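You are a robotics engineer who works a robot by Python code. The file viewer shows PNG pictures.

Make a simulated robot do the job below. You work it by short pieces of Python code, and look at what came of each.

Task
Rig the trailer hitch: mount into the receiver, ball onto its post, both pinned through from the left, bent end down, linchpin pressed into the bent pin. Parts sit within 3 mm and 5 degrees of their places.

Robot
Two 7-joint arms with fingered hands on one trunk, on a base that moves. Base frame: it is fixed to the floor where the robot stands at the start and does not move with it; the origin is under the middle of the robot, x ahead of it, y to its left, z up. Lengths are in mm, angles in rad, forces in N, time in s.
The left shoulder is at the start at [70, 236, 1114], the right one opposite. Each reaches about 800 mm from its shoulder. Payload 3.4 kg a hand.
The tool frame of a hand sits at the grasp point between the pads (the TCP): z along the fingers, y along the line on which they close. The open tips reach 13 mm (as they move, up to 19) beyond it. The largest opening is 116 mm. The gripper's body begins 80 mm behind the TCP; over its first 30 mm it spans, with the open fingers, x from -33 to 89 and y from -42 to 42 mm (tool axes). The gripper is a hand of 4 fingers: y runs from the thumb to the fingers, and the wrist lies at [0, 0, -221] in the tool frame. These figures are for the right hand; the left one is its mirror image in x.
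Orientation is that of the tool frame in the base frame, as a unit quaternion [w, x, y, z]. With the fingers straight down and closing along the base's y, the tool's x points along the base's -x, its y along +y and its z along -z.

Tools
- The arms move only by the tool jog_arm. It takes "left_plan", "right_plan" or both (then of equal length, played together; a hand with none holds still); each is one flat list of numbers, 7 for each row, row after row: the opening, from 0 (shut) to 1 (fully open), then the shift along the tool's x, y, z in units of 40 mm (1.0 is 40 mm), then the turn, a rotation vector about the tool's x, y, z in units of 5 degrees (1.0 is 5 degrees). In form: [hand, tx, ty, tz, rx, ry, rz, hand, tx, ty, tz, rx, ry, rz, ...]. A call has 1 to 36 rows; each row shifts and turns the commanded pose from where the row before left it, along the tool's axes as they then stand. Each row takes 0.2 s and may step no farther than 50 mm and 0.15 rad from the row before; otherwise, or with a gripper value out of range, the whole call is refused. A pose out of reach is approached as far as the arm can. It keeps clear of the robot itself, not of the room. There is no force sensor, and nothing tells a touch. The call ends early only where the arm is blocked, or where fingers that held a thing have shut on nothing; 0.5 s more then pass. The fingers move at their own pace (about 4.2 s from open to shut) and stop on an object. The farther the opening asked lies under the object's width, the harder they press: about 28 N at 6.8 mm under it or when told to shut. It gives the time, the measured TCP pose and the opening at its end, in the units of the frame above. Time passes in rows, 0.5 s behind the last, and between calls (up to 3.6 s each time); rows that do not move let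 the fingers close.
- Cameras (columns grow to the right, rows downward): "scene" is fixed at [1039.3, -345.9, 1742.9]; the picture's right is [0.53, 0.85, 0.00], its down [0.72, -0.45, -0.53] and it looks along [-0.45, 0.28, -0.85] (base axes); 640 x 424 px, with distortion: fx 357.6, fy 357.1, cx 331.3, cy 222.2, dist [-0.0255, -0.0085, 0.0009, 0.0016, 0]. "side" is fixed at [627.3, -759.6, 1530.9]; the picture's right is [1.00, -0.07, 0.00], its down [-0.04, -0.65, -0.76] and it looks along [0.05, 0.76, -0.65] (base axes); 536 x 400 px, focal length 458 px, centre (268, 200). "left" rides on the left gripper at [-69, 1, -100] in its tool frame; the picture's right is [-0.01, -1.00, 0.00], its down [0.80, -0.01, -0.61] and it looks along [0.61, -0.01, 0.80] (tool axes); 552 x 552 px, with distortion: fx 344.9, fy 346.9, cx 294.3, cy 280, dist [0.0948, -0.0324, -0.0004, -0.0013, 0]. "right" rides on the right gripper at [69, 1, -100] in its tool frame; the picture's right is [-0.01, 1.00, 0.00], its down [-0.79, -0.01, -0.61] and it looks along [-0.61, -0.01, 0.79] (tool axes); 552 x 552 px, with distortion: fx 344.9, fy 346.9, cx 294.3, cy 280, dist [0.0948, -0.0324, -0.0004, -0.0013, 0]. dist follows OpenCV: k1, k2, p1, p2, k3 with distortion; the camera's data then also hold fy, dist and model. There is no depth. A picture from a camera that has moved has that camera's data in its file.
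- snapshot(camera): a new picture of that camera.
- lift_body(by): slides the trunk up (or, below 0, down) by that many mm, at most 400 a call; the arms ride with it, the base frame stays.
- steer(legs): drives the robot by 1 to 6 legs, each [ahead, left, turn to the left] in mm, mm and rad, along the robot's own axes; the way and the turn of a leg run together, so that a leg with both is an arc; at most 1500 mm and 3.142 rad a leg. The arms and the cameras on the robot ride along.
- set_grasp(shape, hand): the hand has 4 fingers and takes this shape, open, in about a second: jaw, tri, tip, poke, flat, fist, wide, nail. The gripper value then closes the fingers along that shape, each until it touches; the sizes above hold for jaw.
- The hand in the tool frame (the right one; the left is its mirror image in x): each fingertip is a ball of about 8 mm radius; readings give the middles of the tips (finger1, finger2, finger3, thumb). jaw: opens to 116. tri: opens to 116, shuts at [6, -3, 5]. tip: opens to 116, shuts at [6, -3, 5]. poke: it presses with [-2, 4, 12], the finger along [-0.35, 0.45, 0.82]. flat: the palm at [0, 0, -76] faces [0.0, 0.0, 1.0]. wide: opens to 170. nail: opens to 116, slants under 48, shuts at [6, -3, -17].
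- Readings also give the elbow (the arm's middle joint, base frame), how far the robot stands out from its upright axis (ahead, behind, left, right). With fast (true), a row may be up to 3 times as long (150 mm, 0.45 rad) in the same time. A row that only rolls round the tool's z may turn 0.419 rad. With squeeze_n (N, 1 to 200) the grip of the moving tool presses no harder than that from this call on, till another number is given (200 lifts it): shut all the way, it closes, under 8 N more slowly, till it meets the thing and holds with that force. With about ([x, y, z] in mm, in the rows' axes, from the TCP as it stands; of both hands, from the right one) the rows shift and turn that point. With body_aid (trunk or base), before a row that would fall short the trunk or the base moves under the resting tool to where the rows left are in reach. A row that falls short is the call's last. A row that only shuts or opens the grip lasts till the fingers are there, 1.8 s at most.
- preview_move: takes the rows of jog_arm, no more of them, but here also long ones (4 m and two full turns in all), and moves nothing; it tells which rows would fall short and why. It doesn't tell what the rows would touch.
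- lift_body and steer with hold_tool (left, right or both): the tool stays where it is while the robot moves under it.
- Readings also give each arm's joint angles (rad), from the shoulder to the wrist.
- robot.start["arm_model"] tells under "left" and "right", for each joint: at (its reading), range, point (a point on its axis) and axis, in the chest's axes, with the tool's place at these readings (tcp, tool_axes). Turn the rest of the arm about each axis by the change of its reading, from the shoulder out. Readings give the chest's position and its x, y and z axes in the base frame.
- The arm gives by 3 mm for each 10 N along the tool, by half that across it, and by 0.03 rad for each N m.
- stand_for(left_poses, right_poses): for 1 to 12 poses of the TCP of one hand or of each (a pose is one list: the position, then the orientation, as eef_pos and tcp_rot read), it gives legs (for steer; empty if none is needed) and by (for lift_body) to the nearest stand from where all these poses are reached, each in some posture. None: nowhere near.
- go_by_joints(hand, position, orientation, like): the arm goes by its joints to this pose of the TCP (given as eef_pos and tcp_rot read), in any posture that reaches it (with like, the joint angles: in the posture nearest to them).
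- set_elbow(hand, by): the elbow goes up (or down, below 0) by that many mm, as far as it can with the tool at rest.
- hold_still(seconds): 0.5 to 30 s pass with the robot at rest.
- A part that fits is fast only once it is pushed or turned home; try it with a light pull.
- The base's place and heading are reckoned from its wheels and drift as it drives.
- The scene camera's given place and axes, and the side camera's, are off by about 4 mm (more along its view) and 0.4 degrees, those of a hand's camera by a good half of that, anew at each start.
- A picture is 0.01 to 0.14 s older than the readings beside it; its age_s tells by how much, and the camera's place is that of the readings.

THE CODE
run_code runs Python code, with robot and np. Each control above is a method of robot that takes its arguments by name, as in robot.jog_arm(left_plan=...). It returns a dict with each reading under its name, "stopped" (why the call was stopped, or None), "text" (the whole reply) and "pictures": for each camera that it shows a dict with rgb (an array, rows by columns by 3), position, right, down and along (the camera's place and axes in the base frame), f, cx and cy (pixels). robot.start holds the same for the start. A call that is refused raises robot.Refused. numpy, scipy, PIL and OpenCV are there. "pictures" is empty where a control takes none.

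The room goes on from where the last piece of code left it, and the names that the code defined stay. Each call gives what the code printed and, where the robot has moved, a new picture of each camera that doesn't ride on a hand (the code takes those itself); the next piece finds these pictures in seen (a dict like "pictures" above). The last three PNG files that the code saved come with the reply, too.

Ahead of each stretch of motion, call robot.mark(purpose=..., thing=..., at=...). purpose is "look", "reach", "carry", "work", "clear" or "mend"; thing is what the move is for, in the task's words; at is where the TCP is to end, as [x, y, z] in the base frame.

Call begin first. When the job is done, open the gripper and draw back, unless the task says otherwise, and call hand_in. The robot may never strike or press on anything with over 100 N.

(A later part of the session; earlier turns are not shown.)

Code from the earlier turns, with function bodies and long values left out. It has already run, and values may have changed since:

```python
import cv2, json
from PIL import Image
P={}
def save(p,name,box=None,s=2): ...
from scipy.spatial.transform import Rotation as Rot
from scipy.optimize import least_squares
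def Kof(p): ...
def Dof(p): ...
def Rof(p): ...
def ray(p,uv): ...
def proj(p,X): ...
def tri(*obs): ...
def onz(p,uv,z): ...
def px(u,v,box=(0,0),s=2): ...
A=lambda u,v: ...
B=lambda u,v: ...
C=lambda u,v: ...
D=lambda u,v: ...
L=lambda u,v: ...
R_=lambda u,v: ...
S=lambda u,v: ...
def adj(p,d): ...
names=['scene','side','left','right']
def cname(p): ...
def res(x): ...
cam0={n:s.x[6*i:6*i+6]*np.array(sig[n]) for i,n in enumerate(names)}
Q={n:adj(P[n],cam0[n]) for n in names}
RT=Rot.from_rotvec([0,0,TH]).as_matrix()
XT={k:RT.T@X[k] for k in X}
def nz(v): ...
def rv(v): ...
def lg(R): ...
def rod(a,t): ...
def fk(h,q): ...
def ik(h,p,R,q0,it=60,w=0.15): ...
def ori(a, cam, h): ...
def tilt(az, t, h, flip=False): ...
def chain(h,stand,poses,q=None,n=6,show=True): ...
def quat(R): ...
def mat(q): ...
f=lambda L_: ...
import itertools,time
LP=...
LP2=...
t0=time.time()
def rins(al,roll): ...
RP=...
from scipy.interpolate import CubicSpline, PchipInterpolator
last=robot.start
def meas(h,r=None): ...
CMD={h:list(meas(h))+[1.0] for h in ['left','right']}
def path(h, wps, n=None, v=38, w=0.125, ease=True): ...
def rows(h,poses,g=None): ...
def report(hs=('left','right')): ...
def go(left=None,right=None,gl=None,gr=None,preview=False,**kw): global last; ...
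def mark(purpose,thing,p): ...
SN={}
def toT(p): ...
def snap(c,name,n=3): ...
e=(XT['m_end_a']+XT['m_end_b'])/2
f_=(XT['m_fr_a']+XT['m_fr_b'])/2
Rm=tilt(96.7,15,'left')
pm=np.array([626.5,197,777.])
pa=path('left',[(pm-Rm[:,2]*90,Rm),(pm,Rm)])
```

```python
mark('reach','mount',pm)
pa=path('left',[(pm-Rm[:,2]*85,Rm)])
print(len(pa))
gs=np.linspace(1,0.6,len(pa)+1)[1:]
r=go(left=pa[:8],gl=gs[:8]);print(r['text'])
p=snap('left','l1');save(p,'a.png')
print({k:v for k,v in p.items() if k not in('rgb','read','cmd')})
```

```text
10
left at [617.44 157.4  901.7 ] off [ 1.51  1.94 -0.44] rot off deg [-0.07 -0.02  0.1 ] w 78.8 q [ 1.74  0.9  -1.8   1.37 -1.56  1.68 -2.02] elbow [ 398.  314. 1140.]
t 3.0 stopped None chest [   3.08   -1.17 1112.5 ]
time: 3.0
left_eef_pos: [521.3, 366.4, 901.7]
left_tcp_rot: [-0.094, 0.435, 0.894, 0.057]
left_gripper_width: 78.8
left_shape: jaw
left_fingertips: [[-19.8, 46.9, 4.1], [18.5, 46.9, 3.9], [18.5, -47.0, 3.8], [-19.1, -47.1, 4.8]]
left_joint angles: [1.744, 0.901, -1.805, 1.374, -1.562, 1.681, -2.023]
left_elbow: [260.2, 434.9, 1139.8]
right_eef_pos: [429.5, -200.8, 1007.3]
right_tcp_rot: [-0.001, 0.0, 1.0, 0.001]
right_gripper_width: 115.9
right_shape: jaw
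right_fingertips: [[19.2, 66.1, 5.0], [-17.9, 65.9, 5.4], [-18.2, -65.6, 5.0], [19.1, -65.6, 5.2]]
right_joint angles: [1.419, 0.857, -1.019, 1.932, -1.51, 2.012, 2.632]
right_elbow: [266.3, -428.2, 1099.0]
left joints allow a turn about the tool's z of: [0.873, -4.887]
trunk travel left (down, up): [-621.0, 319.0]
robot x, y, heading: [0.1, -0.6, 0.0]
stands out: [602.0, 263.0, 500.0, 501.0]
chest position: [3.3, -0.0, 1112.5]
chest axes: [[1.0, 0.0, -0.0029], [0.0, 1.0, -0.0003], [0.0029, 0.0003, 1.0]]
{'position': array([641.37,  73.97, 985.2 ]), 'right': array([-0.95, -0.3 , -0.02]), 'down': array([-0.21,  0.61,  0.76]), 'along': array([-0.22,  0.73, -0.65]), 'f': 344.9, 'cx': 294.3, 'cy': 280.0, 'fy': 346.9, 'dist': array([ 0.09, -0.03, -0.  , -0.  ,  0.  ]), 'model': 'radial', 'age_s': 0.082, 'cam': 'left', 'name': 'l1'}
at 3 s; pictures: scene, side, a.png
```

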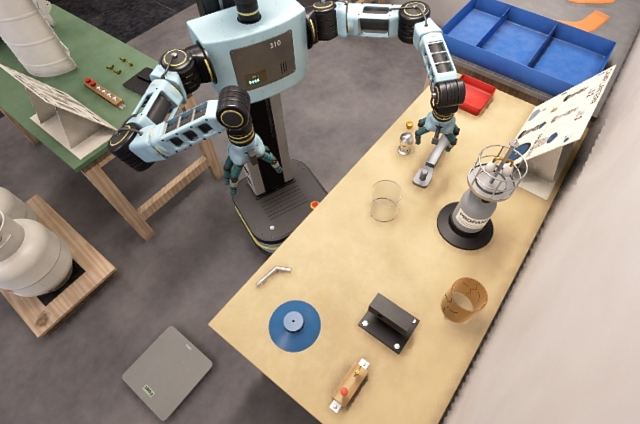

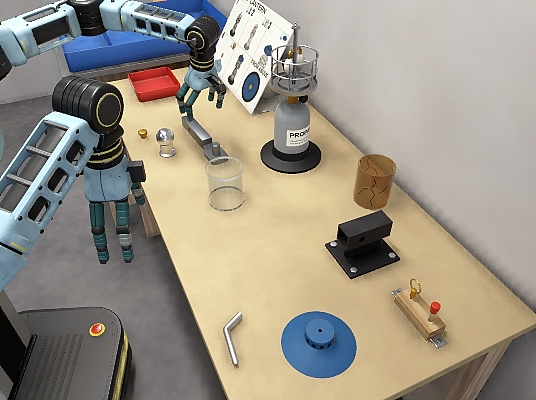

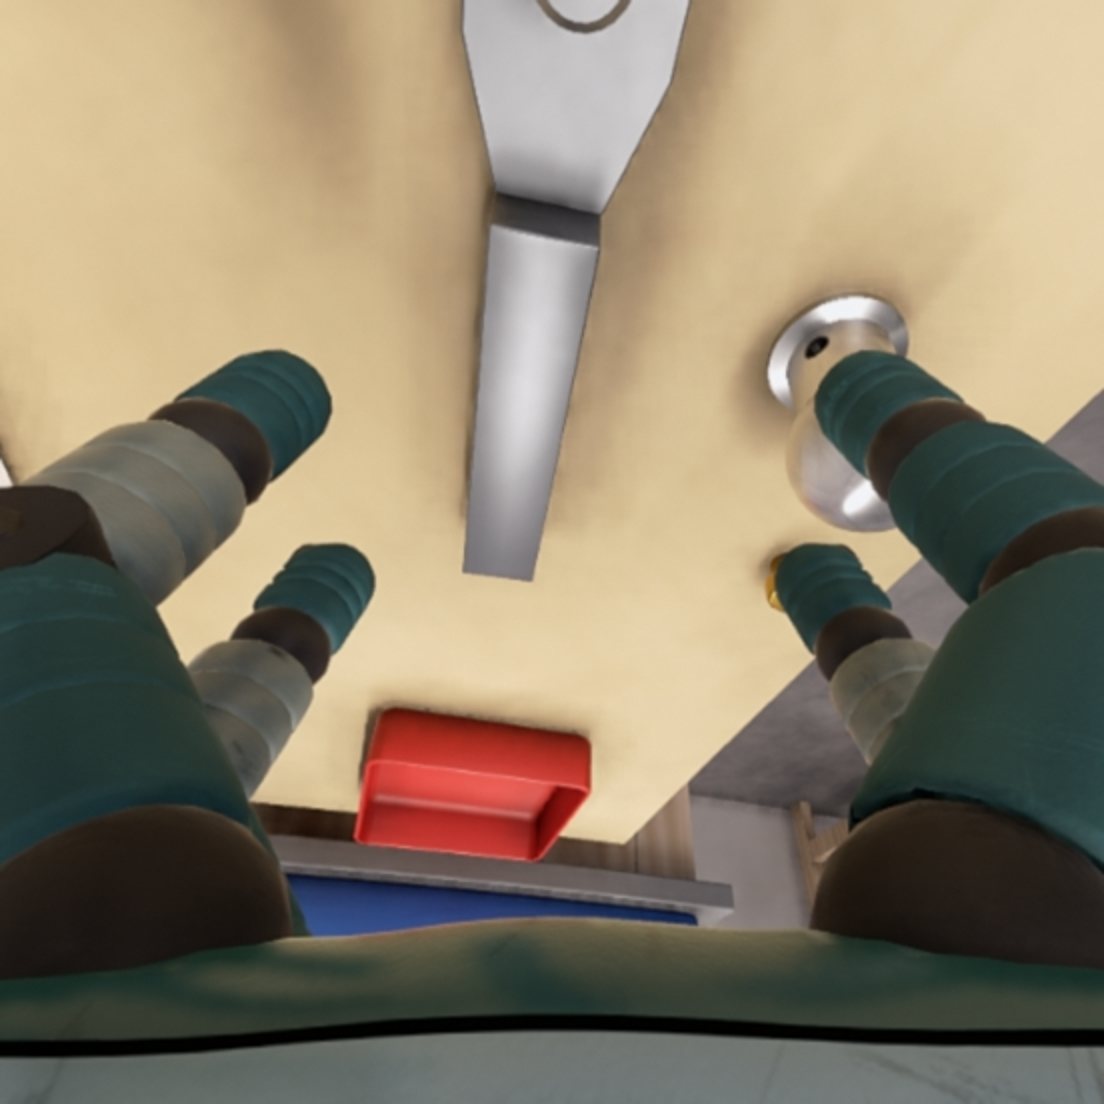

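```python
from scipy.ndimage import map_coordinates, gaussian_filter
def seg(a,b,n=12,m=0.1):
    a=np.array(a,float);b=np.array(b,float);t=np.linspace(m,1-m,n)[:,None]
    return a+(b-a)*t,np.tile(nz(b-a),(n,1))
def arc(c,e1,e2,r,a0=0,a1=360,n=24):
    t=np.radians(np.linspace(a0,a1,n,endpoint=(a1-a0<360)))[:,None];e1=np.array(e1,float);e2=np.array(e2,float)
    return np.array(c)+r*(np.cos(t)*e1+np.sin(t)*e2),-np.sin(t)*e1+np.cos(t)*e2
def cylsil(p,a,b,r,n=10,m=0.1):
    a=np.array(a,float);b=np.array(b,float);d=nz(b-a);w=p['position']-a;w=w-d*(w@d);D_=np.linalg.norm(w);w/=D_;s=np.cross(d,w);k=r/D_
    return [seg(a+o,b+o,n,m) for o in (r*(k*w+np.sqrt(1-k*k)*s),r*(k*w-np.sqrt(1-k*k)*s))]
def sphsil(p,c,r,a0=0,a1=360,n=30):
    # angle 90 = upward side
    w=p['position']-np.array(c);D_=np.linalg.norm(w);w/=D_;e1=nz(np.cross([0,0,1],w));e2=np.cross(w,e1);k=r/D_
    return arc(np.array(c)+w*r*k,e1,e2,r*np.sqrt(1-k*k),a0,a1,n)
def cat(es): return np.vstack([e[0] for e in es]),np.vstack([e[1] for e in es])
def fingermask(p):
    if 'fm' not in p:
        im=p['rgb'];m=((im[...,1]-im[...,0])>12)&(im[...,2]<im[...,1]+18)
        p['fm']=cv2.dilate(m.astype(np.uint8),np.ones((7,7),np.uint8))>0
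    return p['fm']
def findedges(p,q,E,rad=4,thr=4):
    uv=proj(q,E[0]);t=proj(q,E[0]+0.05*E[1])-uv;t/=np.linalg.norm(t,axis=1)[:,None]+1e-12;n=np.c_[-t[:,1],t[:,0]]
    ss=np.arange(-rad-1,rad+1.01,0.25);H,W=p['rgb'].shape[:2]
    pr=0
    for o in (-1,0,1):
        xy=uv[:,None,:]+ss[None,:,None]*n[:,None,:]+o*0.8*t[:,None,:]
        pr=pr+np.stack([map_coordinates(p['rgb'][...,c],[xy[...,1],xy[...,0]],order=1,mode='nearest') for c in range(3)],-1)/3
    pr=gaussian_filter(pr,(0,2,0));g=np.linalg.norm(pr[:,2:]-pr[:,:-2],axis=2)*2;s2=ss[1:-1]
    gw=g*np.exp(-0.5*(s2/(rad*1.0))**2)
    i=np.clip(gw.argmax(1),1,len(s2)-2);k=np.arange(len(i))
    for _ in range(4): i=np.clip(i+(g[k,i+1]>g[k,i])*1-(g[k,i-1]>g[k,i])*1,1,len(s2)-2)
    den=g[k,i-1]-2*g[k,i]+g[k,i+1];off=s2[i]+0.25*np.clip(0.5*(g[k,i-1]-g[k,i+1])/np.where(np.abs(den)<1e-9,-1,den),-1,1)
    e=uv+off[:,None]*n
    ok=(g[k,i]>thr)&(np.abs(off)<rad)&(e[:,0]>2)&(e[:,1]>2)&(e[:,0]<W-3)&(e[:,1]<H-3)
    ok&=~fingermask(p)[np.clip(e[:,1].round().astype(int),0,H-1),np.clip(e[:,0].round().astype(int),0,W-1)]
    return e,n,ok
CAL={'left':np.zeros(6),'right':np.zeros(6),'scene':cam0['scene'],'side':cam0['side']}
def cam(name): return adj(SN[name],CAL[SN[name]['cam']])
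def fit(model,x0,rads=(6,3,2),prior=None,sig=0.3,thr=4):
    # model(x) -> list of (name, camera, edges)
    x=np.array(x0,float)
    for rad in rads:
        M=[findedges(SN[n],q,E,rad,thr) for n,q,E in model(x)]
        def rs(x):
            r=[((proj(q,E[0])-e)*nn).sum(1)[ok]/sig for (n,q,E),(e,nn,ok) in zip(model(x),M)]
            r=[np.sign(a)*np.sqrt(np.log1p(a*a/2)*2) for a in r] if rad<5 else [np.sign(a)*np.sqrt(2*(np.sqrt(1+a*a)-1)) for a in r]
            return np.concatenate(r+([np.ravel(prior(x))] if prior else []))
        s=least_squares(rs,x,x_scale='jac',max_nfev=40);x=s.x
    for (n,q,E),(e,nn,ok) in zip(model(x),M):
        r=((proj(q,E[0])-e)*nn).sum(1)[ok];print(' ',n,ok.sum(),'/',len(ok),'med px',np.median(np.abs(r)).round(2),end=';')
    print()
    sd=np.sqrt(np.diag(np.linalg.pinv(s.jac.T@s.jac)));fit.M=M
    return x,sd
def show(name,fn,pts=None,box=None,s=None,q=None,found=None,gamma=1):
    p=SN[name];q=q or cam(name);H,W=p['rgb'].shape[:2]
    uv=proj(q,pts) if pts is not None else np.zeros((0,2))
    if box is None:
        box=(0,0,W,H) if pts is None else (int(max(0,uv[:,0].min()-20)),int(max(0,uv[:,1].min()-20)),int(min(W,uv[:,0].max()+20)),int(min(H,uv[:,1].max()+20)))
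    s=s or max(1,int(1150/max(box[2]-box[0],box[3]-box[1])))
    im=(255*(p['rgb'][box[1]:box[3],box[0]:box[2]]/255)**gamma).astype(np.float32)
    im=np.clip(cv2.resize(im,None,fx=s,fy=s,interpolation=cv2.INTER_CUBIC),0,255).astype(np.uint8)
    for arr,col in ((found,(0,255,0)),(uv,(255,0,0))):
        if arr is not None:
            for a in arr: cv2.circle(im,(int(round((a[0]+.5-box[0])*s-.5)),int(round((a[1]+.5-box[1])*s-.5))),2,col,-1)
    Image.fromarray(im).save(fn);print(fn,name,'box',box,'s',s)
l0,l1=cam('left0'),cam('l1')
for k,a,b in [('ea',(220,666),(533,581)),('eb',(96,526),(463,572)),('fa',(762,308),(599,247)),('fb',(660,136),(490,225)),('ta',(789,298),(601,214)),('tb',(689,131),(496,191)),('hole',(917,723),(817,347))]:
    print(k,*tri((l0,px(*a,(20,0),5)),(l1,px(*b))))
```

```text
ea [595.13 325.24 784.19] [1.02 1.02]
eb [626.9  329.13 784.19] [0.54 0.54]
fa [614.08 170.34 780.14] [1.51 1.51]
fb [645.47 175.68 775.74] [0.5 0.5]
ta [613.77 170.18 759.5 ] [1.54 1.54]
tb [646.14 178.43 747.46] [0.54 0.54]
hole [530.32 184.32 771.58] [1.87 1.87]
at 3 s; pictures: none, as the robot has not moved
```

```python
def toolpose(name,h=None):
    p=SN[name];return meas(h or p['cam'],p['read'])
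def tipsT(name,h=None):
    h=h or SN[name]['cam'];r=SN[name]['read'];t=np.array(r[h+'_fingertips'],float)
    t[:,0]=np.sign(t[:,0])*19;t[:,1]=np.sign(t[:,1])*np.abs(t[:,1]).mean();t[:,2]=t[:,2].mean();return t
for n,fn in (('left0','a.png'),('l1','b.png'),('right0','c.png')):
    p,R=toolpose(n);q=cam(n)
    print(n,R.T@(q['position']-p),(R.T@Rof(q).T).T.round(4).tolist())
    E=cat([sphsil(q,p+R@t,8) for t in tipsT(n)])
    show(n,fn,E[0],s=3)
```

```text
left0 [-68.4   1.7 -99.7] [[-0.0082, -1.0, 0.0015], [0.7942, -0.0074, -0.6076], [0.6076, -0.0038, 0.7942]]
a.png left0 box (38, 154, 552, 336) s 3
l1 [ -66.53   -0.1  -100.4 ] [[-0.009, -1.0, 0.0011], [0.7959, -0.0079, -0.6054], [0.6054, -0.0046, 0.7959]]
b.png l1 box (95, 151, 488, 334) s 3
right0 [ 69.9    1.2  -99.76] [[-0.0083, 1.0, 0.0019], [-0.7942, -0.0054, -0.6076], [-0.6076, -0.0065, 0.7942]]
c.png right0 box (36, 159, 548, 339) s 3
at 3 s; pictures: a.png, b.png, c.png
```

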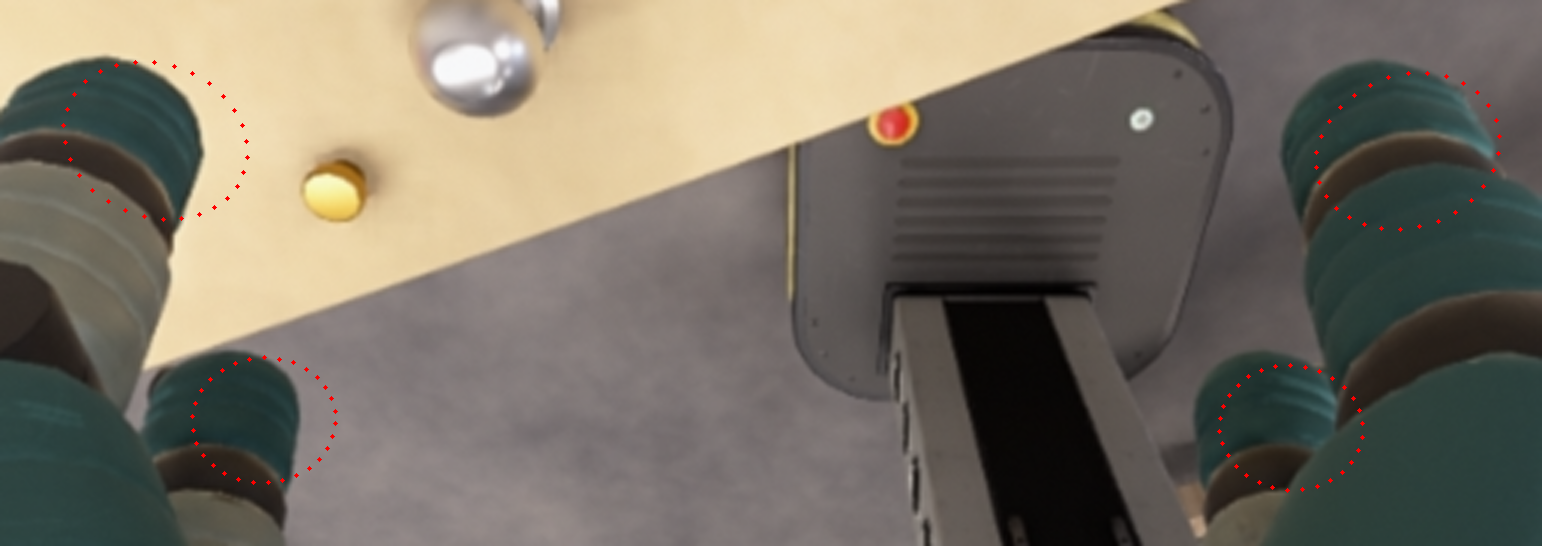

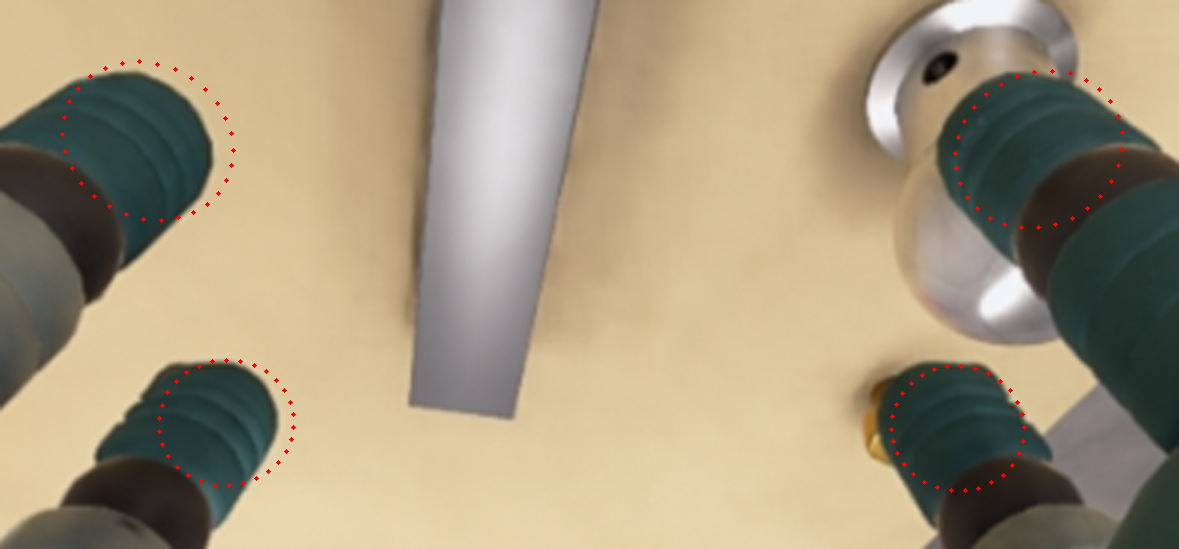

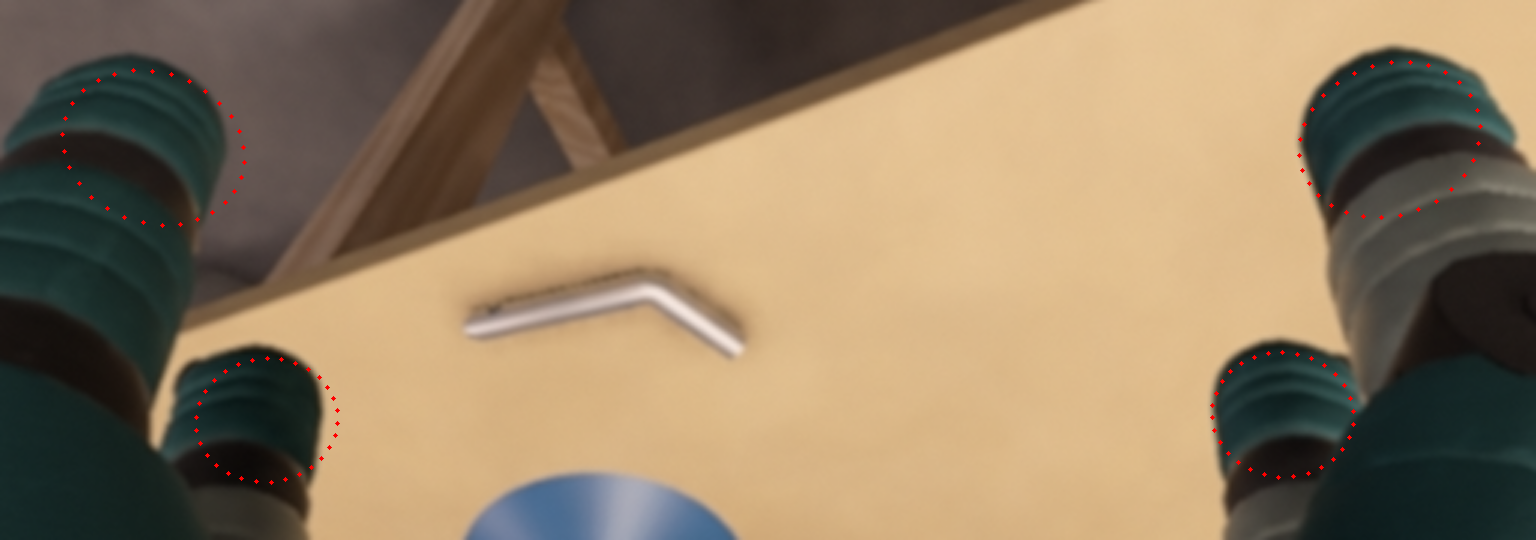

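```python
old=SN['l1']
for i in range(3):
    r=robot.snapshot(camera='left');q=toT(r['pictures']['left']);print(r.keys(),q['position'],Rof(q).round(4).tolist(),q['age_s'])
print(old['position'],Rof(old).round(4).tolist())
p,R=CMD['left'][:2];print(R.T@(q['position']-p),(R.T@Rof(q).T).T.round(4).tolist())
new=snap('left','l1')
def gray(p): return p['rgb'].mean(2).astype(np.float32)
print(cv2.phaseCorrelate(gray(old)[0:160,180:400],gray(new)[0:160,180:400]))
r=robot.snapshot(camera='right');q=toT(r['pictures']['right']);print(q['position'],SN['right0']['position'],Rof(q).round(4).tolist(),Rof(SN['right0']).round(4).tolist())
r=robot.preview_move(left_plan=[0.68,0,0,0,0,0,0]);print({k:v for k,v in r.items() if k!='pictures'})
print([m for m in dir(robot) if not m.startswith('_')])
```

```text
dict_keys(['stopped', 'text', 'taken', 'pictures']) [641.37  73.97 985.2 ] [[-0.9526, -0.3035, -0.0232], [-0.2127, 0.6095, 0.7637], [-0.2177, 0.7325, -0.6451]] 0.082
dict_keys(['stopped', 'text', 'taken', 'pictures']) [641.37  73.97 985.2 ] [[-0.9526, -0.3035, -0.0232], [-0.2127, 0.6095, 0.7637], [-0.2177, 0.7325, -0.6451]] 0.082
dict_keys(['stopped', 'text', 'taken', 'pictures']) [641.37  73.97 985.2 ] [[-0.9526, -0.3035, -0.0232], [-0.2127, 0.6095, 0.7637], [-0.2177, 0.7325, -0.6451]] 0.082
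[641.37  73.97 985.2 ] [[-0.9526, -0.3035, -0.0232], [-0.2127, 0.6095, 0.7637], [-0.2177, 0.7325, -0.6451]]
[-65.13   2.06 -99.71] [[-0.0108, -1.0, 0.0007], [0.7967, -0.009, -0.6043], [0.6044, -0.0059, 0.7967]]
((0.4966836075477232, -0.004689794522889201), 0.9930888269212511)
[ 265.49 -314.58 1107.3 ] [ 265.22 -315.01 1107.1 ] [[0.3628, 0.9319, -0.0003], [0.7418, -0.2886, 0.6053], [0.564, -0.2197, -0.7961]] [[0.3629, 0.9319, 0.0001], [0.7413, -0.2887, 0.6061], [0.5648, -0.2198, -0.7955]]
{'stopped': None, 'text': 'every row is in reach\nleft fingertips at the last pose, as now bent (base frame): [[567.0, 379.0, 896.0], [545.0, 409.0, 904.0], [470.0, 351.0, 902.0], [492.0, 321.0, 893.0]]', 'every row is in reach': '', 'left fingertips at the last pose, as now bent (base frame)': [[567.0, 379.0, 896.0], [545.0, 409.0, 904.0], [470.0, 351.0, 902.0], [492.0, 321.0, 893.0]]}
['Refused', 'start']
at 3 s; pictures: scene, side
```

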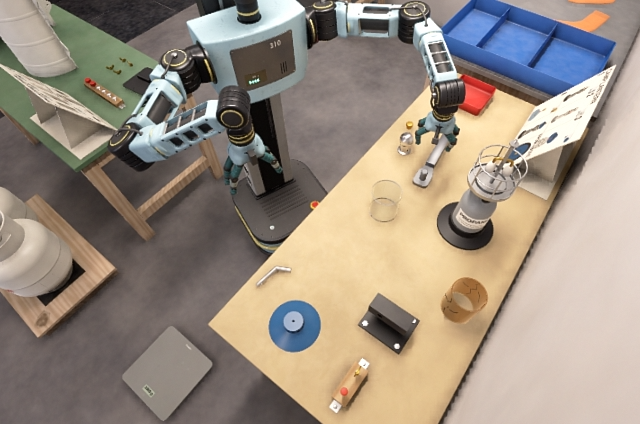

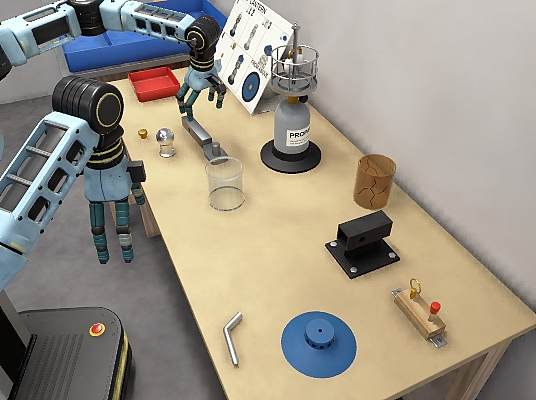

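```python
r=go(left=path('left',[(pm-Rm[:,2]*55,Rm)]),gl=0.55)
def camoff(n):
    p,R=toolpose(n);q=SN[n];h=q['cam'];pc,Rc=q['cmd'][h][:2];rd=q['read']
    pf,Rf,_,_=fk(h,rd[h+'_joint angles']);Rch=np.array(rd['chest axes']).T;pf=RT.T@(Rch@pf+rd['chest position']);Rf=RT.T@Rch@Rf
    print(n,'cam in read',R.T@(q['position']-p),'in cmd',Rc.T@(q['position']-pc),'in fk',Rf.T@(q['position']-pf),'fk-read',pf-p,(R.T@Rof(q).T).T.round(4).tolist())
p=snap('left','l2');save(p,'a.png')
for n in ['left0','l1','l2','right0']: camoff(n)
print(last['left_fingertips'])
```

```text
left at [628.4  183.73 831.  ] off [0.24 0.86 0.87] rot off deg [ 0.06 -0.    0.06] w 63.4 q [ 1.64  0.89 -1.9   1.32 -1.62  1.52 -2.24] elbow [ 399.  310. 1117.]
t 4.4 stopped None chest [   3.12   -1.08 1112.8 ]
left0 cam in read [-68.4   1.7 -99.7] in cmd [-68.4   1.7 -99.7] in fk [-70.55   2.04 -98.44] fk-read [-1.88  0.44  1.09] [[-0.0082, -1.0, 0.0015], [0.7942, -0.0074, -0.6076], [0.6076, -0.0038, 0.7942]]
l1 cam in read [ -66.53   -0.1  -100.4 ] in cmd [-65.13   2.06 -99.71] in fk [-68.1    2.02 -98.41] fk-read [-2.    0.28  1.98] [[-0.0091, -1.0, 0.0011], [0.7959, -0.0079, -0.6053], [0.6055, -0.0046, 0.7959]]
l2 cam in read [-67.64   0.23 -98.97] in cmd [-66.71   0.64 -99.53] in fk [-69.13   3.04 -98.46] fk-read [-2.73  0.93  0.8 ] [[-0.0086, -1.0, 0.0007], [0.7954, -0.0073, -0.606], [0.606, -0.0046, 0.7954]]
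right0 cam in read [ 69.9    1.2  -99.76] in cmd [ 69.9    1.2  -99.76] in fk [ 67.12   2.46 -99.14] fk-read [-2.72 -0.4   0.88] [[-0.0083, 1.0, 0.0019], [-0.7943, -0.0054, -0.6077], [-0.6076, -0.0065, 0.7943]]
[[-19.2, 38.7, 3.5], [19.3, 38.8, 4.4], [18.3, -40.0, 3.5], [-18.7, -39.8, 5.0]]
at 4 s; pictures: scene, side, a.png
```

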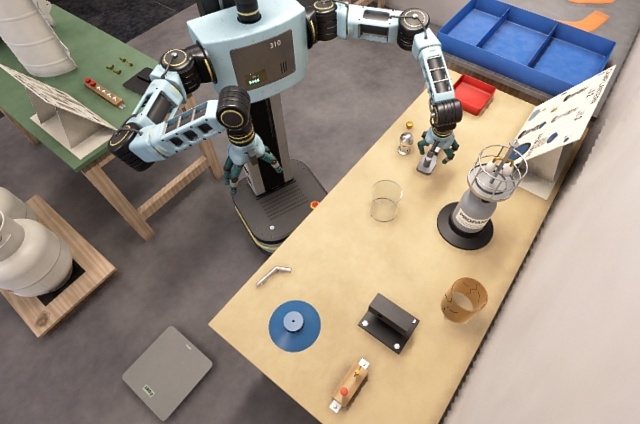

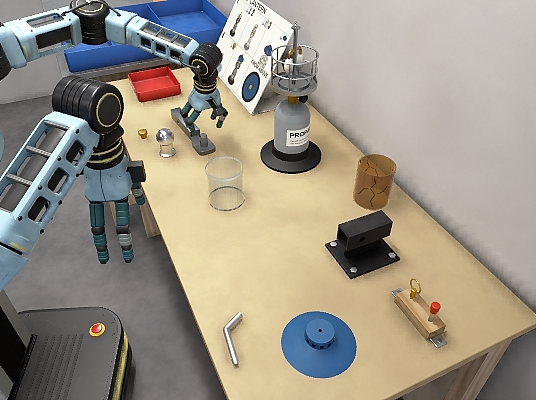

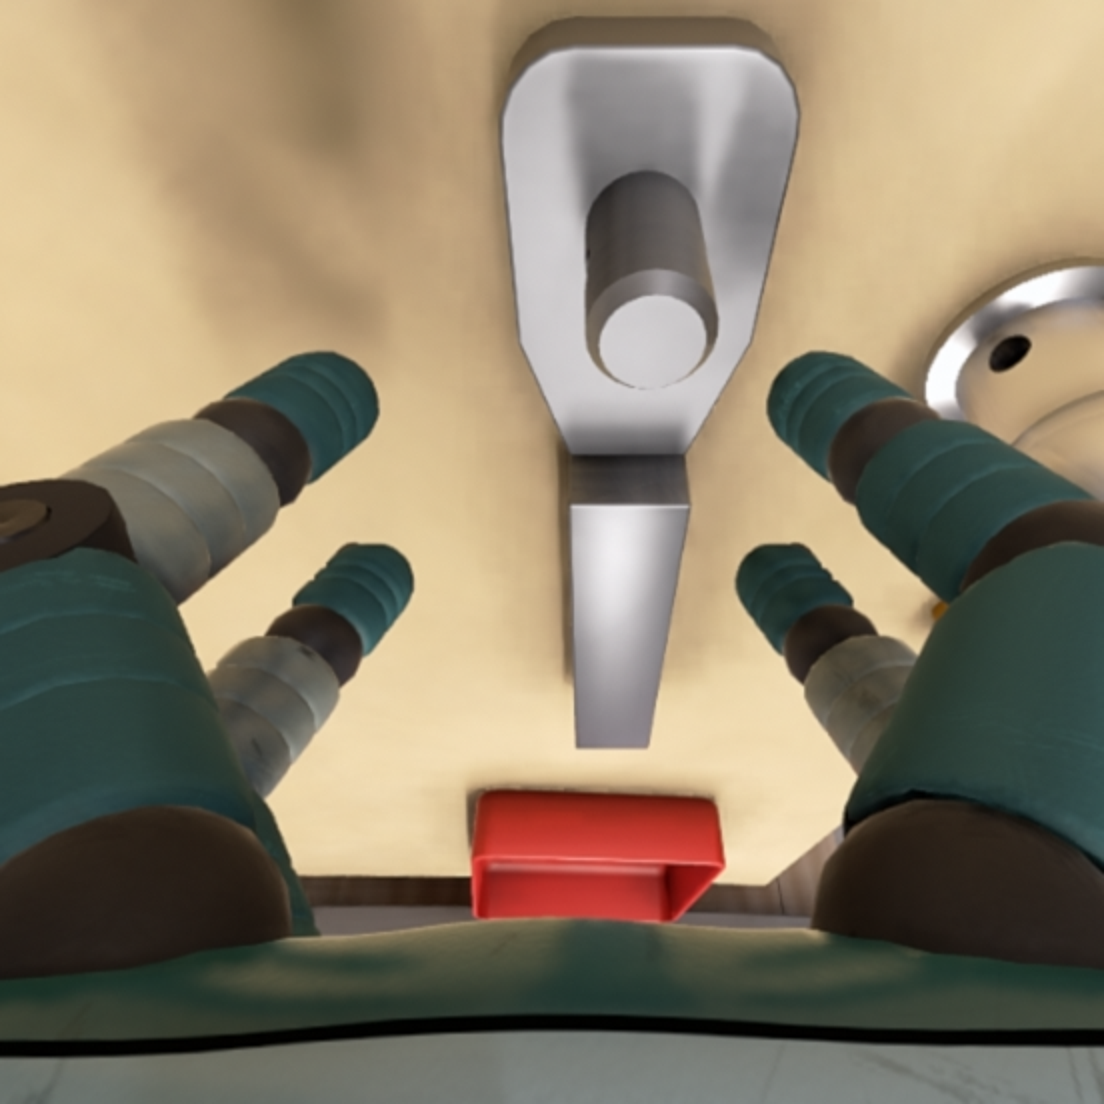

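```python
snap('scene','scene2');snap('side','side2');snap('left','l2b')
print(cv2.phaseCorrelate(gray(SN['l2'])[0:256,200:456],gray(SN['l2b'])[0:256,200:456]))
d=np.abs(SN['scene2']['rgb']/SN['scene2']['rgb'].mean()-SN['scene0']['rgb']/SN['scene0']['rgb'].mean()).mean(2)*400
save(np.clip(d,0,255),'a.png')
save(np.hstack([SN['side0']['rgb'][80:220,125:255],SN['side2']['rgb'][80:220,125:255]]),'b.png',s=6)
l2=cam('l2')
print('ball hole',*tri((l0,px(917,723,(20,0),5)),(l1,px(817,347)),(l2,px(1010,353))))
for uv in [(575,748),(649,748),(570,505),(690,506)]: print(onz(l2,px(*uv),785))
```

```text
((0.00420649468041745, -0.002357181263931807), 0.9973113003652543)
ball hole [529.21 184.64 768.64] [2.71 1.22 1.71]
[608.81 389.07 785.  ]
[575.99 384.6  785.  ]
[627.72 229.49 785.  ]
[595.98 225.79 785.  ]
at 4 s; pictures: a.png, b.png
```

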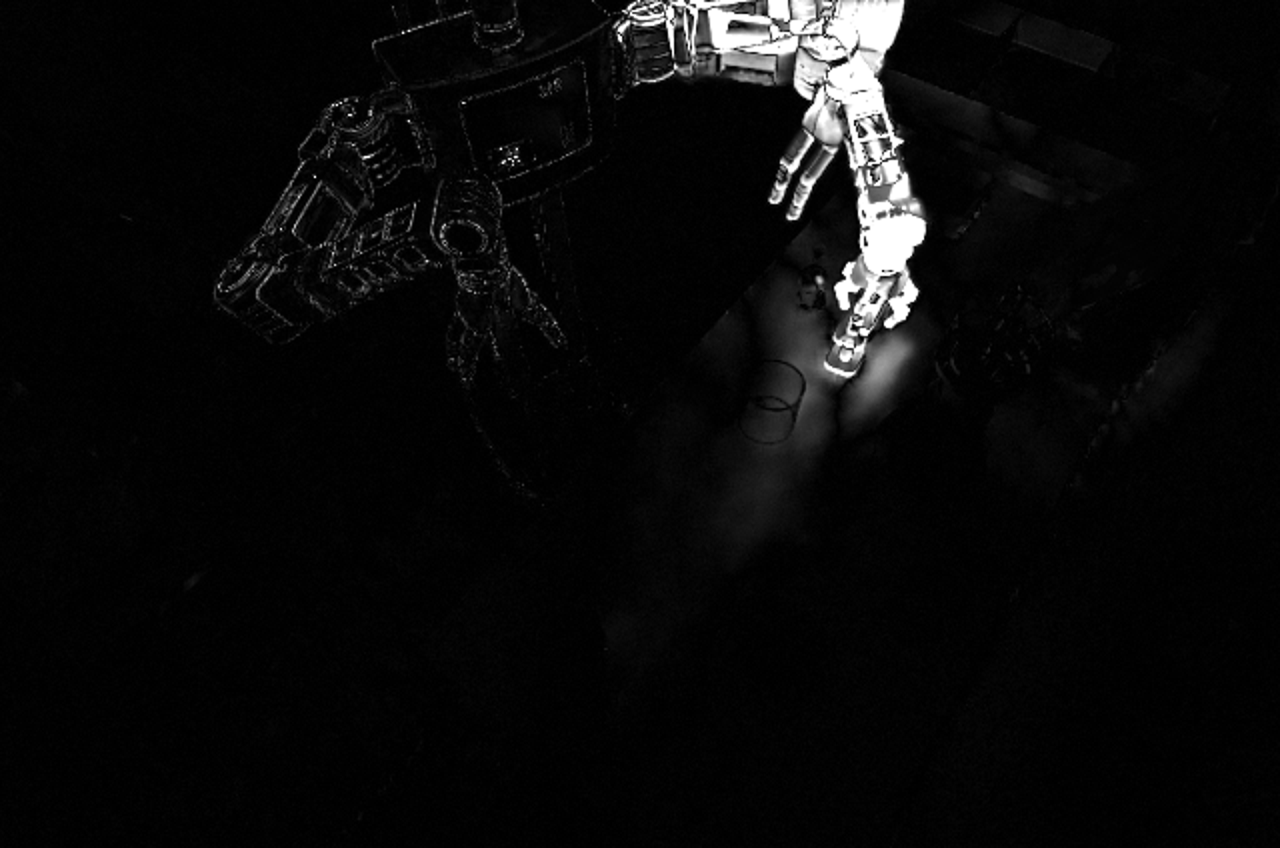

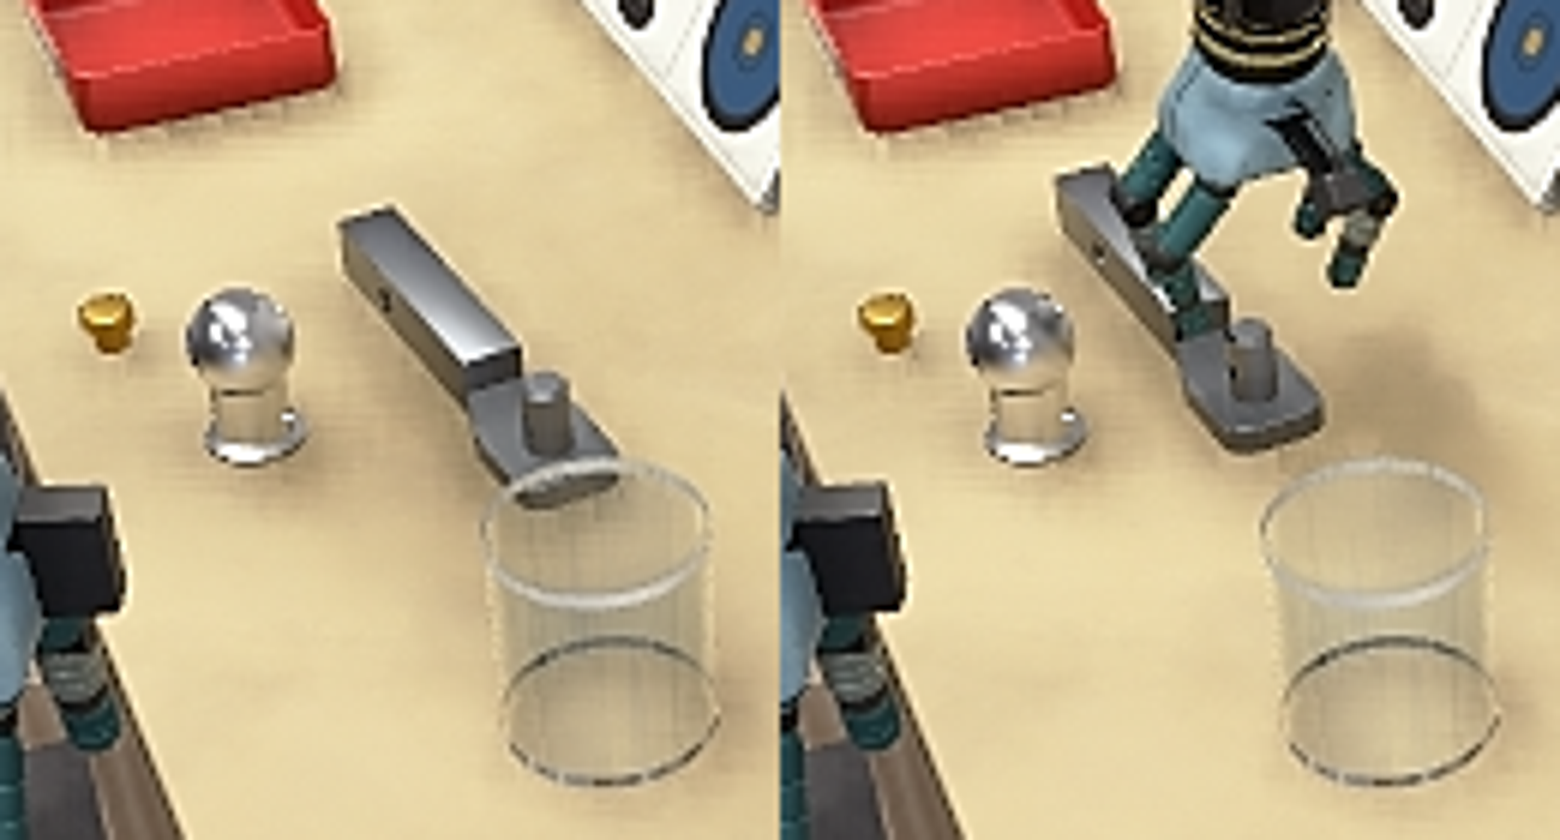

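```python
class Pm:
    # named parameters with priors
    def __init__(s,**kw): s.v={};s.p={};s.s={};[s.add(k,*a) for k,a in kw.items()]
    def add(s,k,v,sd,prior=None):
        s.v[k]=np.atleast_1d(np.array(v,float));s.p[k]=s.v[k].copy() if prior is None else np.atleast_1d(np.array(prior,float));s.s[k]=np.broadcast_to(np.array(sd,float),s.v[k].shape)
    def un(s,x):
        o={};i=0
        for k,v in s.v.items(): o[k]=x[i:i+len(v)] if len(v)>1 else x[i];i+=len(v)
        return o
    def fit(s,model,extra=None,quiet=(),**kw):
        p=np.concatenate(list(s.p.values()));sd=np.concatenate(list(s.s.values()))
        pr=lambda x:np.concatenate([(x-p)/sd]+([np.ravel(extra(s.un(x)))] if extra else []))
        x,e=fit(lambda x:model(s.un(x)),np.concatenate(list(s.v.values())),prior=pr,**kw)
        o=s.un(x);e=s.un(e)
        for k in o:
            s.v[k]=np.atleast_1d(o[k])
            if k not in quiet: print('  ',k,np.round(o[k],2),'+-',np.round(e[k],2))
        return o
def d6(d): return np.r_[d[:3],np.radians(d[3:])]
def frame(pos,ypr):
    R=Rot.from_euler('ZYX',ypr,degrees=True).as_matrix();return np.array(pos,float),R
def tf(F,E): return F[0]+E[0]@F[1].T,E[1]@F[1].T
ex,ey,ez=np.eye(3)
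def mount_edges(o,F,parts):
    w=o['w']/2;H=o['w'];Ln=o['L'];t=o['t'];W=o['W']/2;a=o['a'];E=[]
    if 's' in parts: E+=[seg([0,w,H],[Ln,w,H],14),seg([0,-w,H],[Ln,-w,H],14)]
    if 'e' in parts: E+=[seg([Ln,-w,H],[Ln,w,H],8,.15)]
    if 'f' in parts: E+=[seg([0,-w,H],[0,w,H],8,.15)]
    if 'g' in parts: E+=[seg([0,-w,t],[0,w,t],8,.15)]
    if 't' in parts: E+=[seg([-36,W,t],[-70,W,t],6),seg([-36,-W,t],[-70,-W,t],6),seg([-o['Lt'],-16,t],[-o['Lt'],16,t],6)]
    if 'b' in parts: E+=[seg([-o['Lt'],-16,0],[-o['Lt'],16,0],6)]
    if 'p' in parts: E+=[arc([-a,0,o['hp']],ex,ey,o['rt'])]
    return tf(F,cat(E))
for uv in [(600,47),(720,47),(502,130),(519,345),(799,115),(752,343)]: print(onz(l2,px(*uv),767))
for uv in [(600,343),(706,340),(653,295),(650,388)]: print(onz(l2,px(*uv),804))
G=Pm(zt=(755,6),w=(31.5,3),L=(157,8),t=(13,3),W=(58,5),a=(61,5),Lt=(90,5),hp=(49,4),rt=(9.5,2),m0=([629.5,171,96.8],[5,5,2]),m1=([612,227,96.8],[5,5,2]),
     cl=([2.5,0,0,0,0,0],[2.2,2.2,3,.25,.25,.25],np.zeros(6)),
     cs=(np.r_[cam0['scene'][:3],np.degrees(cam0['scene'][3:])],[4,4,6,.4,.4,.4],np.zeros(6)),cd=(np.r_[cam0['side'][:3],np.degrees(cam0['side'][3:])],[4,4,6,.4,.4,.4],np.zeros(6)),
     bh=([529,184.6,770],10))
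for n in ['left0','l1','l2']: G.add(n,np.zeros(6),[.6,.6,.6,.06,.06,.06])
def qc(o,n):
    c=SN[n]['cam'];k={'left':'cl','right':'cr','scene':'cs','side':'cd'}[c]
    return adj(SN[n],(d6(o[k]) if k in o else CAL[c])+(d6(o[n]) if n in o else 0))
def mF(o,k): return frame([o[k][0],o[k][1],o['zt']],[o[k][2],0,0])
def model(o):
    return [(n,qc(o,n),mount_edges(o,mF(o,k),pt)) for n,k,pt in [('left0','m0','sefgtp'),('l1','m0','sefgtp'),('l2','m1','sefgtpb'),('scene0','m0','sef'),('side0','m0','sef')]]
NOM={'left':dict(SN['left0'],position=np.array([-68.7,1,-99.7]),right=np.array([-0.0085,-1,0.0012]),down=np.array([0.795,-0.0075,-0.6065]),along=np.array([0.6065,-0.0043,0.795]))}
NOM['right']=dict(SN['right0'],position=np.array([68.7,1,-99.7]),right=np.array([-0.0083,1,0.001]),down=np.array([-0.795,-0.006,-0.6065]),along=np.array([-0.6065,-0.0058,0.795]))
def extra(o):
    r=[(proj(qc(o,n),o['bh'])[0]-uv)/0.7 for n,uv in [('left0',px(917,723,(20,0),5)),('l1',px(817,347)),('l2',px(1010,353))]]
    q=adj(NOM['left'],d6(o['cl']));uv=proj(q,[[-19,0,4],[19,0,4]])
    r.append((uv[:,0]-[286.2,287.2])/0.7);r.append((uv[:,1]-[203,292])/3)
    return np.concatenate(r)
o=G.fit(model,extra,rads=(8,5,3,2))
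for (n,q,E),fn in zip(model(o),['a.png','b.png','c.png']): show(n,fn,E[0],q=q)
```

```text
[632.52 136.   767.  ]
[612.47 133.55 767.  ]
[648.68 150.42 767.  ]
[643.83 195.05 767.  ]
[595.58 141.5  767.  ]
[588.98 187.6  767.  ]
[628.55 166.27 804.  ]
[610.23 163.4  804.  ]
[621.12 156.25 804.  ]
[617.93 174.63 804.  ]
  left0 75 / 94 med px 0.3;  l1 63 / 94 med px 0.32;  l2 94 / 100 med px 0.15;  scene0 44 / 44 med px 0.13;  side0 43 / 44 med px 0.07;
   zt 759.65 +- 1.55
   w 30.66 +- 0.12
   L 155.25 +- 0.46
   t 11.98 +- 0.15
   W 53.02 +- 0.26
   a 58.28 +- 0.23
   Lt 85.34 +- 0.4
   hp 46.63 +- 0.31
   rt 9.32 +- 0.06
   m0 [626.22 167.32  96.75] +- [0.58 0.97 0.18]
   m1 [608.93 224.03  96.81] +- [0.62 1.13 0.19]
   cl [ 3.33  1.26  1.33 -0.12 -0.07  0.16] +- [0.34 0.75 1.36 0.09 0.15 0.13]
   cs [ 1.65 -1.47  4.21 -0.44 -0.1   0.22] +- [3.51 3.35 5.24 0.18 0.18 0.32]
   cd [ 1.08  0.7   2.51 -0.24  0.02  0.03] +- [3.5  3.27 5.37 0.16 0.16 0.3 ]
   bh [526.5  184.11 770.64] +- [1.26 1.51 2.33]
   left0 [ 0.22  0.26 -0.26 -0.01  0.01 -0.03] +- [0.55 0.54 0.55 0.06 0.05 0.05]
   l1 [-0.38 -0.35 -0.12 -0.03 -0.04 -0.  ] +- [0.48 0.45 0.44 0.05 0.05 0.05]
   l2 [0.21 0.12 0.46 0.04 0.02 0.04] +- [0.53 0.49 0.51 0.05 0.06 0.06]
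a.png left0 box (22, 0, 263, 149) s 4
b.png l1 box (211, 0, 374, 309) s 3
c.png l2 box (233, 3, 412, 393) s 2
at 4 s; pictures: a.png, b.png, c.png
```

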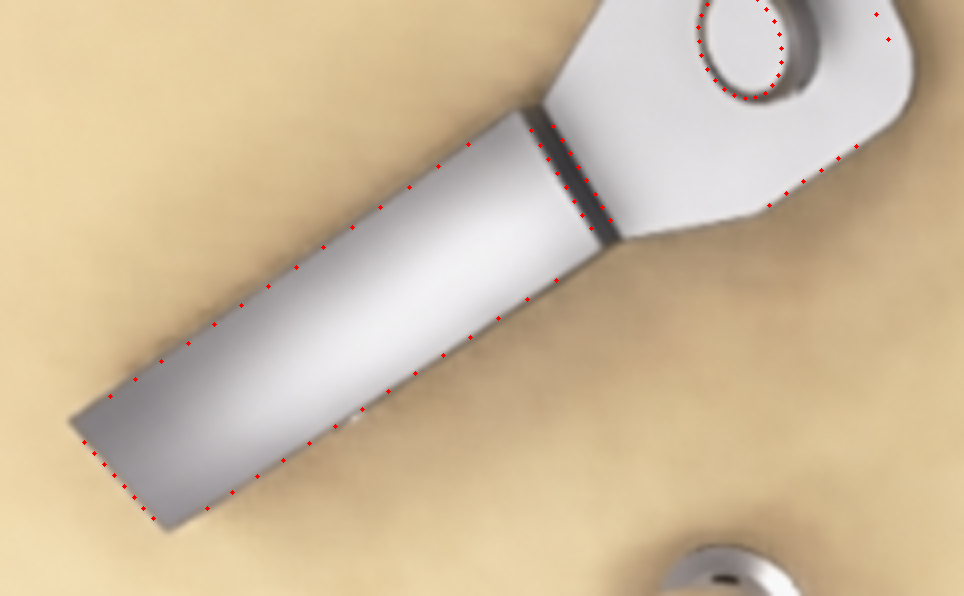

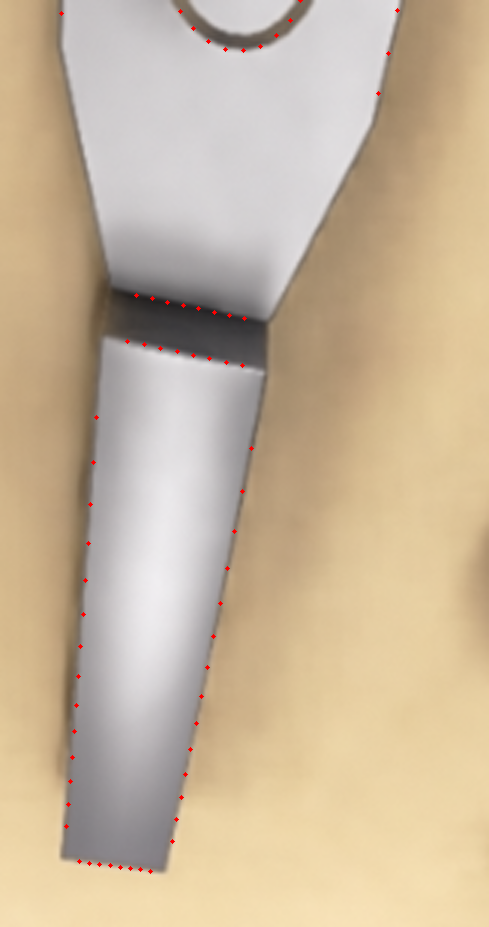

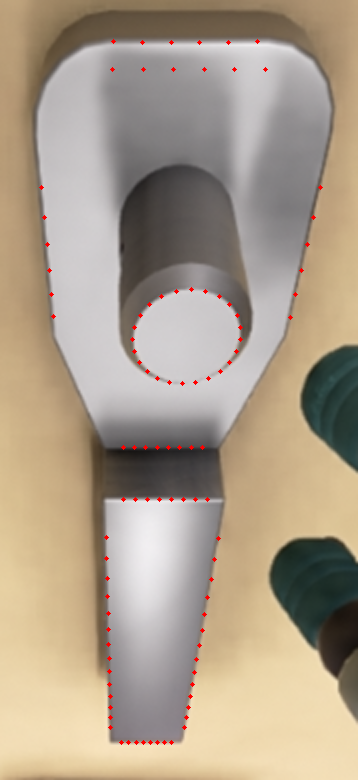

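```python
G.v['Lt'][:]=92.5
def model(o):
    return [(n,qc(o,n),mount_edges(o,mF(o,k),pt)) for n,k,pt in [('left0','m0','sefgtp'),('l1','m0','sefgt'),('l2','m1','sefgtpb'),('scene0','m0','sef'),('side0','m0','sef')]]
o=G.fit(model,extra,rads=(4,3,2),quiet=('left0','l1','l2'))
for (n,q,E),fn in zip(model(o)[2:],['a.png','b.png','c.png']): show(n,fn,E[0],q=q)
def onplane(q,uv,F,ax,val):
    o_,d=ray(q,uv);o_=F[1].T@(o_-F[0]);d=F[1].T@d;return o_+d*(val-o_[ax])/d[ax]
print('shank hole',onplane(qc(o,'side0'),px(640,300,(125,100),10),mF(o,'m0'),1,o['w']/2),onplane(qc(o,'left0'),px(447,527,(20,0),5),mF(o,'m0'),2,o['w']/2))
print('post hole',onplane(qc(o,'l2'),px(588,254),mF(o,'m1'),0,-o['a']))
q=toT(Q['side']);I=(np.zeros(3),np.eye(3))
for uv in [(308,378),(295,490),(664,255),(640,362),(417,394),(393,397),(441,390)]: print(uv,onplane(q,px(*uv,(310,190),8),I,1,-399))
```

```text
left0 75 / 94 med px 0.29;  l1 56 / 70 med px 0.28;  l2 94 / 100 med px 0.13;  scene0 44 / 44 med px 0.13;  side0 43 / 44 med px 0.07;
   zt 759.9 +- 1.55
   w 30.66 +- 0.12
   L 155.25 +- 0.46
   t 12.04 +- 0.15
   W 52.96 +- 0.26
   a 58.1 +- 0.27
   Lt 92.94 +- 0.4
   hp 46.44 +- 0.36
   rt 9.33 +- 0.06
   m0 [626.23 167.12  96.75] +- [0.59 0.98 0.18]
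   m1 [608.94 223.68  96.82] +- [0.62 1.15 0.19]
   cl [ 3.29  1.24  1.   -0.13 -0.05  0.16] +- [0.35 0.76 1.39 0.09 0.16 0.13]
   cs [ 1.62 -1.44  4.13 -0.43 -0.1   0.22] +- [3.51 3.35 5.24 0.18 0.18 0.32]
   cd [ 1.1   0.71  2.43 -0.23  0.02  0.03] +- [3.5  3.27 5.37 0.16 0.16 0.3 ]
   bh [526.45 183.91 770.77] +- [1.27 1.53 2.34]
a.png l2 box (233, 0, 412, 393) s 2
b.png scene0 box (407, 113, 468, 183) s 16
c.png side0 box (162, 94, 230, 159) s 16
shank hole [100.34  15.33  12.57] [95.62 15.57 15.33]
post hole [-58.1  -11.2   17.38]
(308, 378) [ 749.52 -399.    852.5 ]
(295, 490) [ 751.34 -399.    809.14]
(664, 255) [ 862.02 -399.    852.03]
(640, 362) [ 862.93 -399.    810.83]
(417, 394) [ 786.55 -399.    830.77]
(393, 397) [ 778.64 -399.    833.01]
(441, 390) [ 794.46 -399.    828.92]
at 4 s; pictures: a.png, b.png, c.png
```

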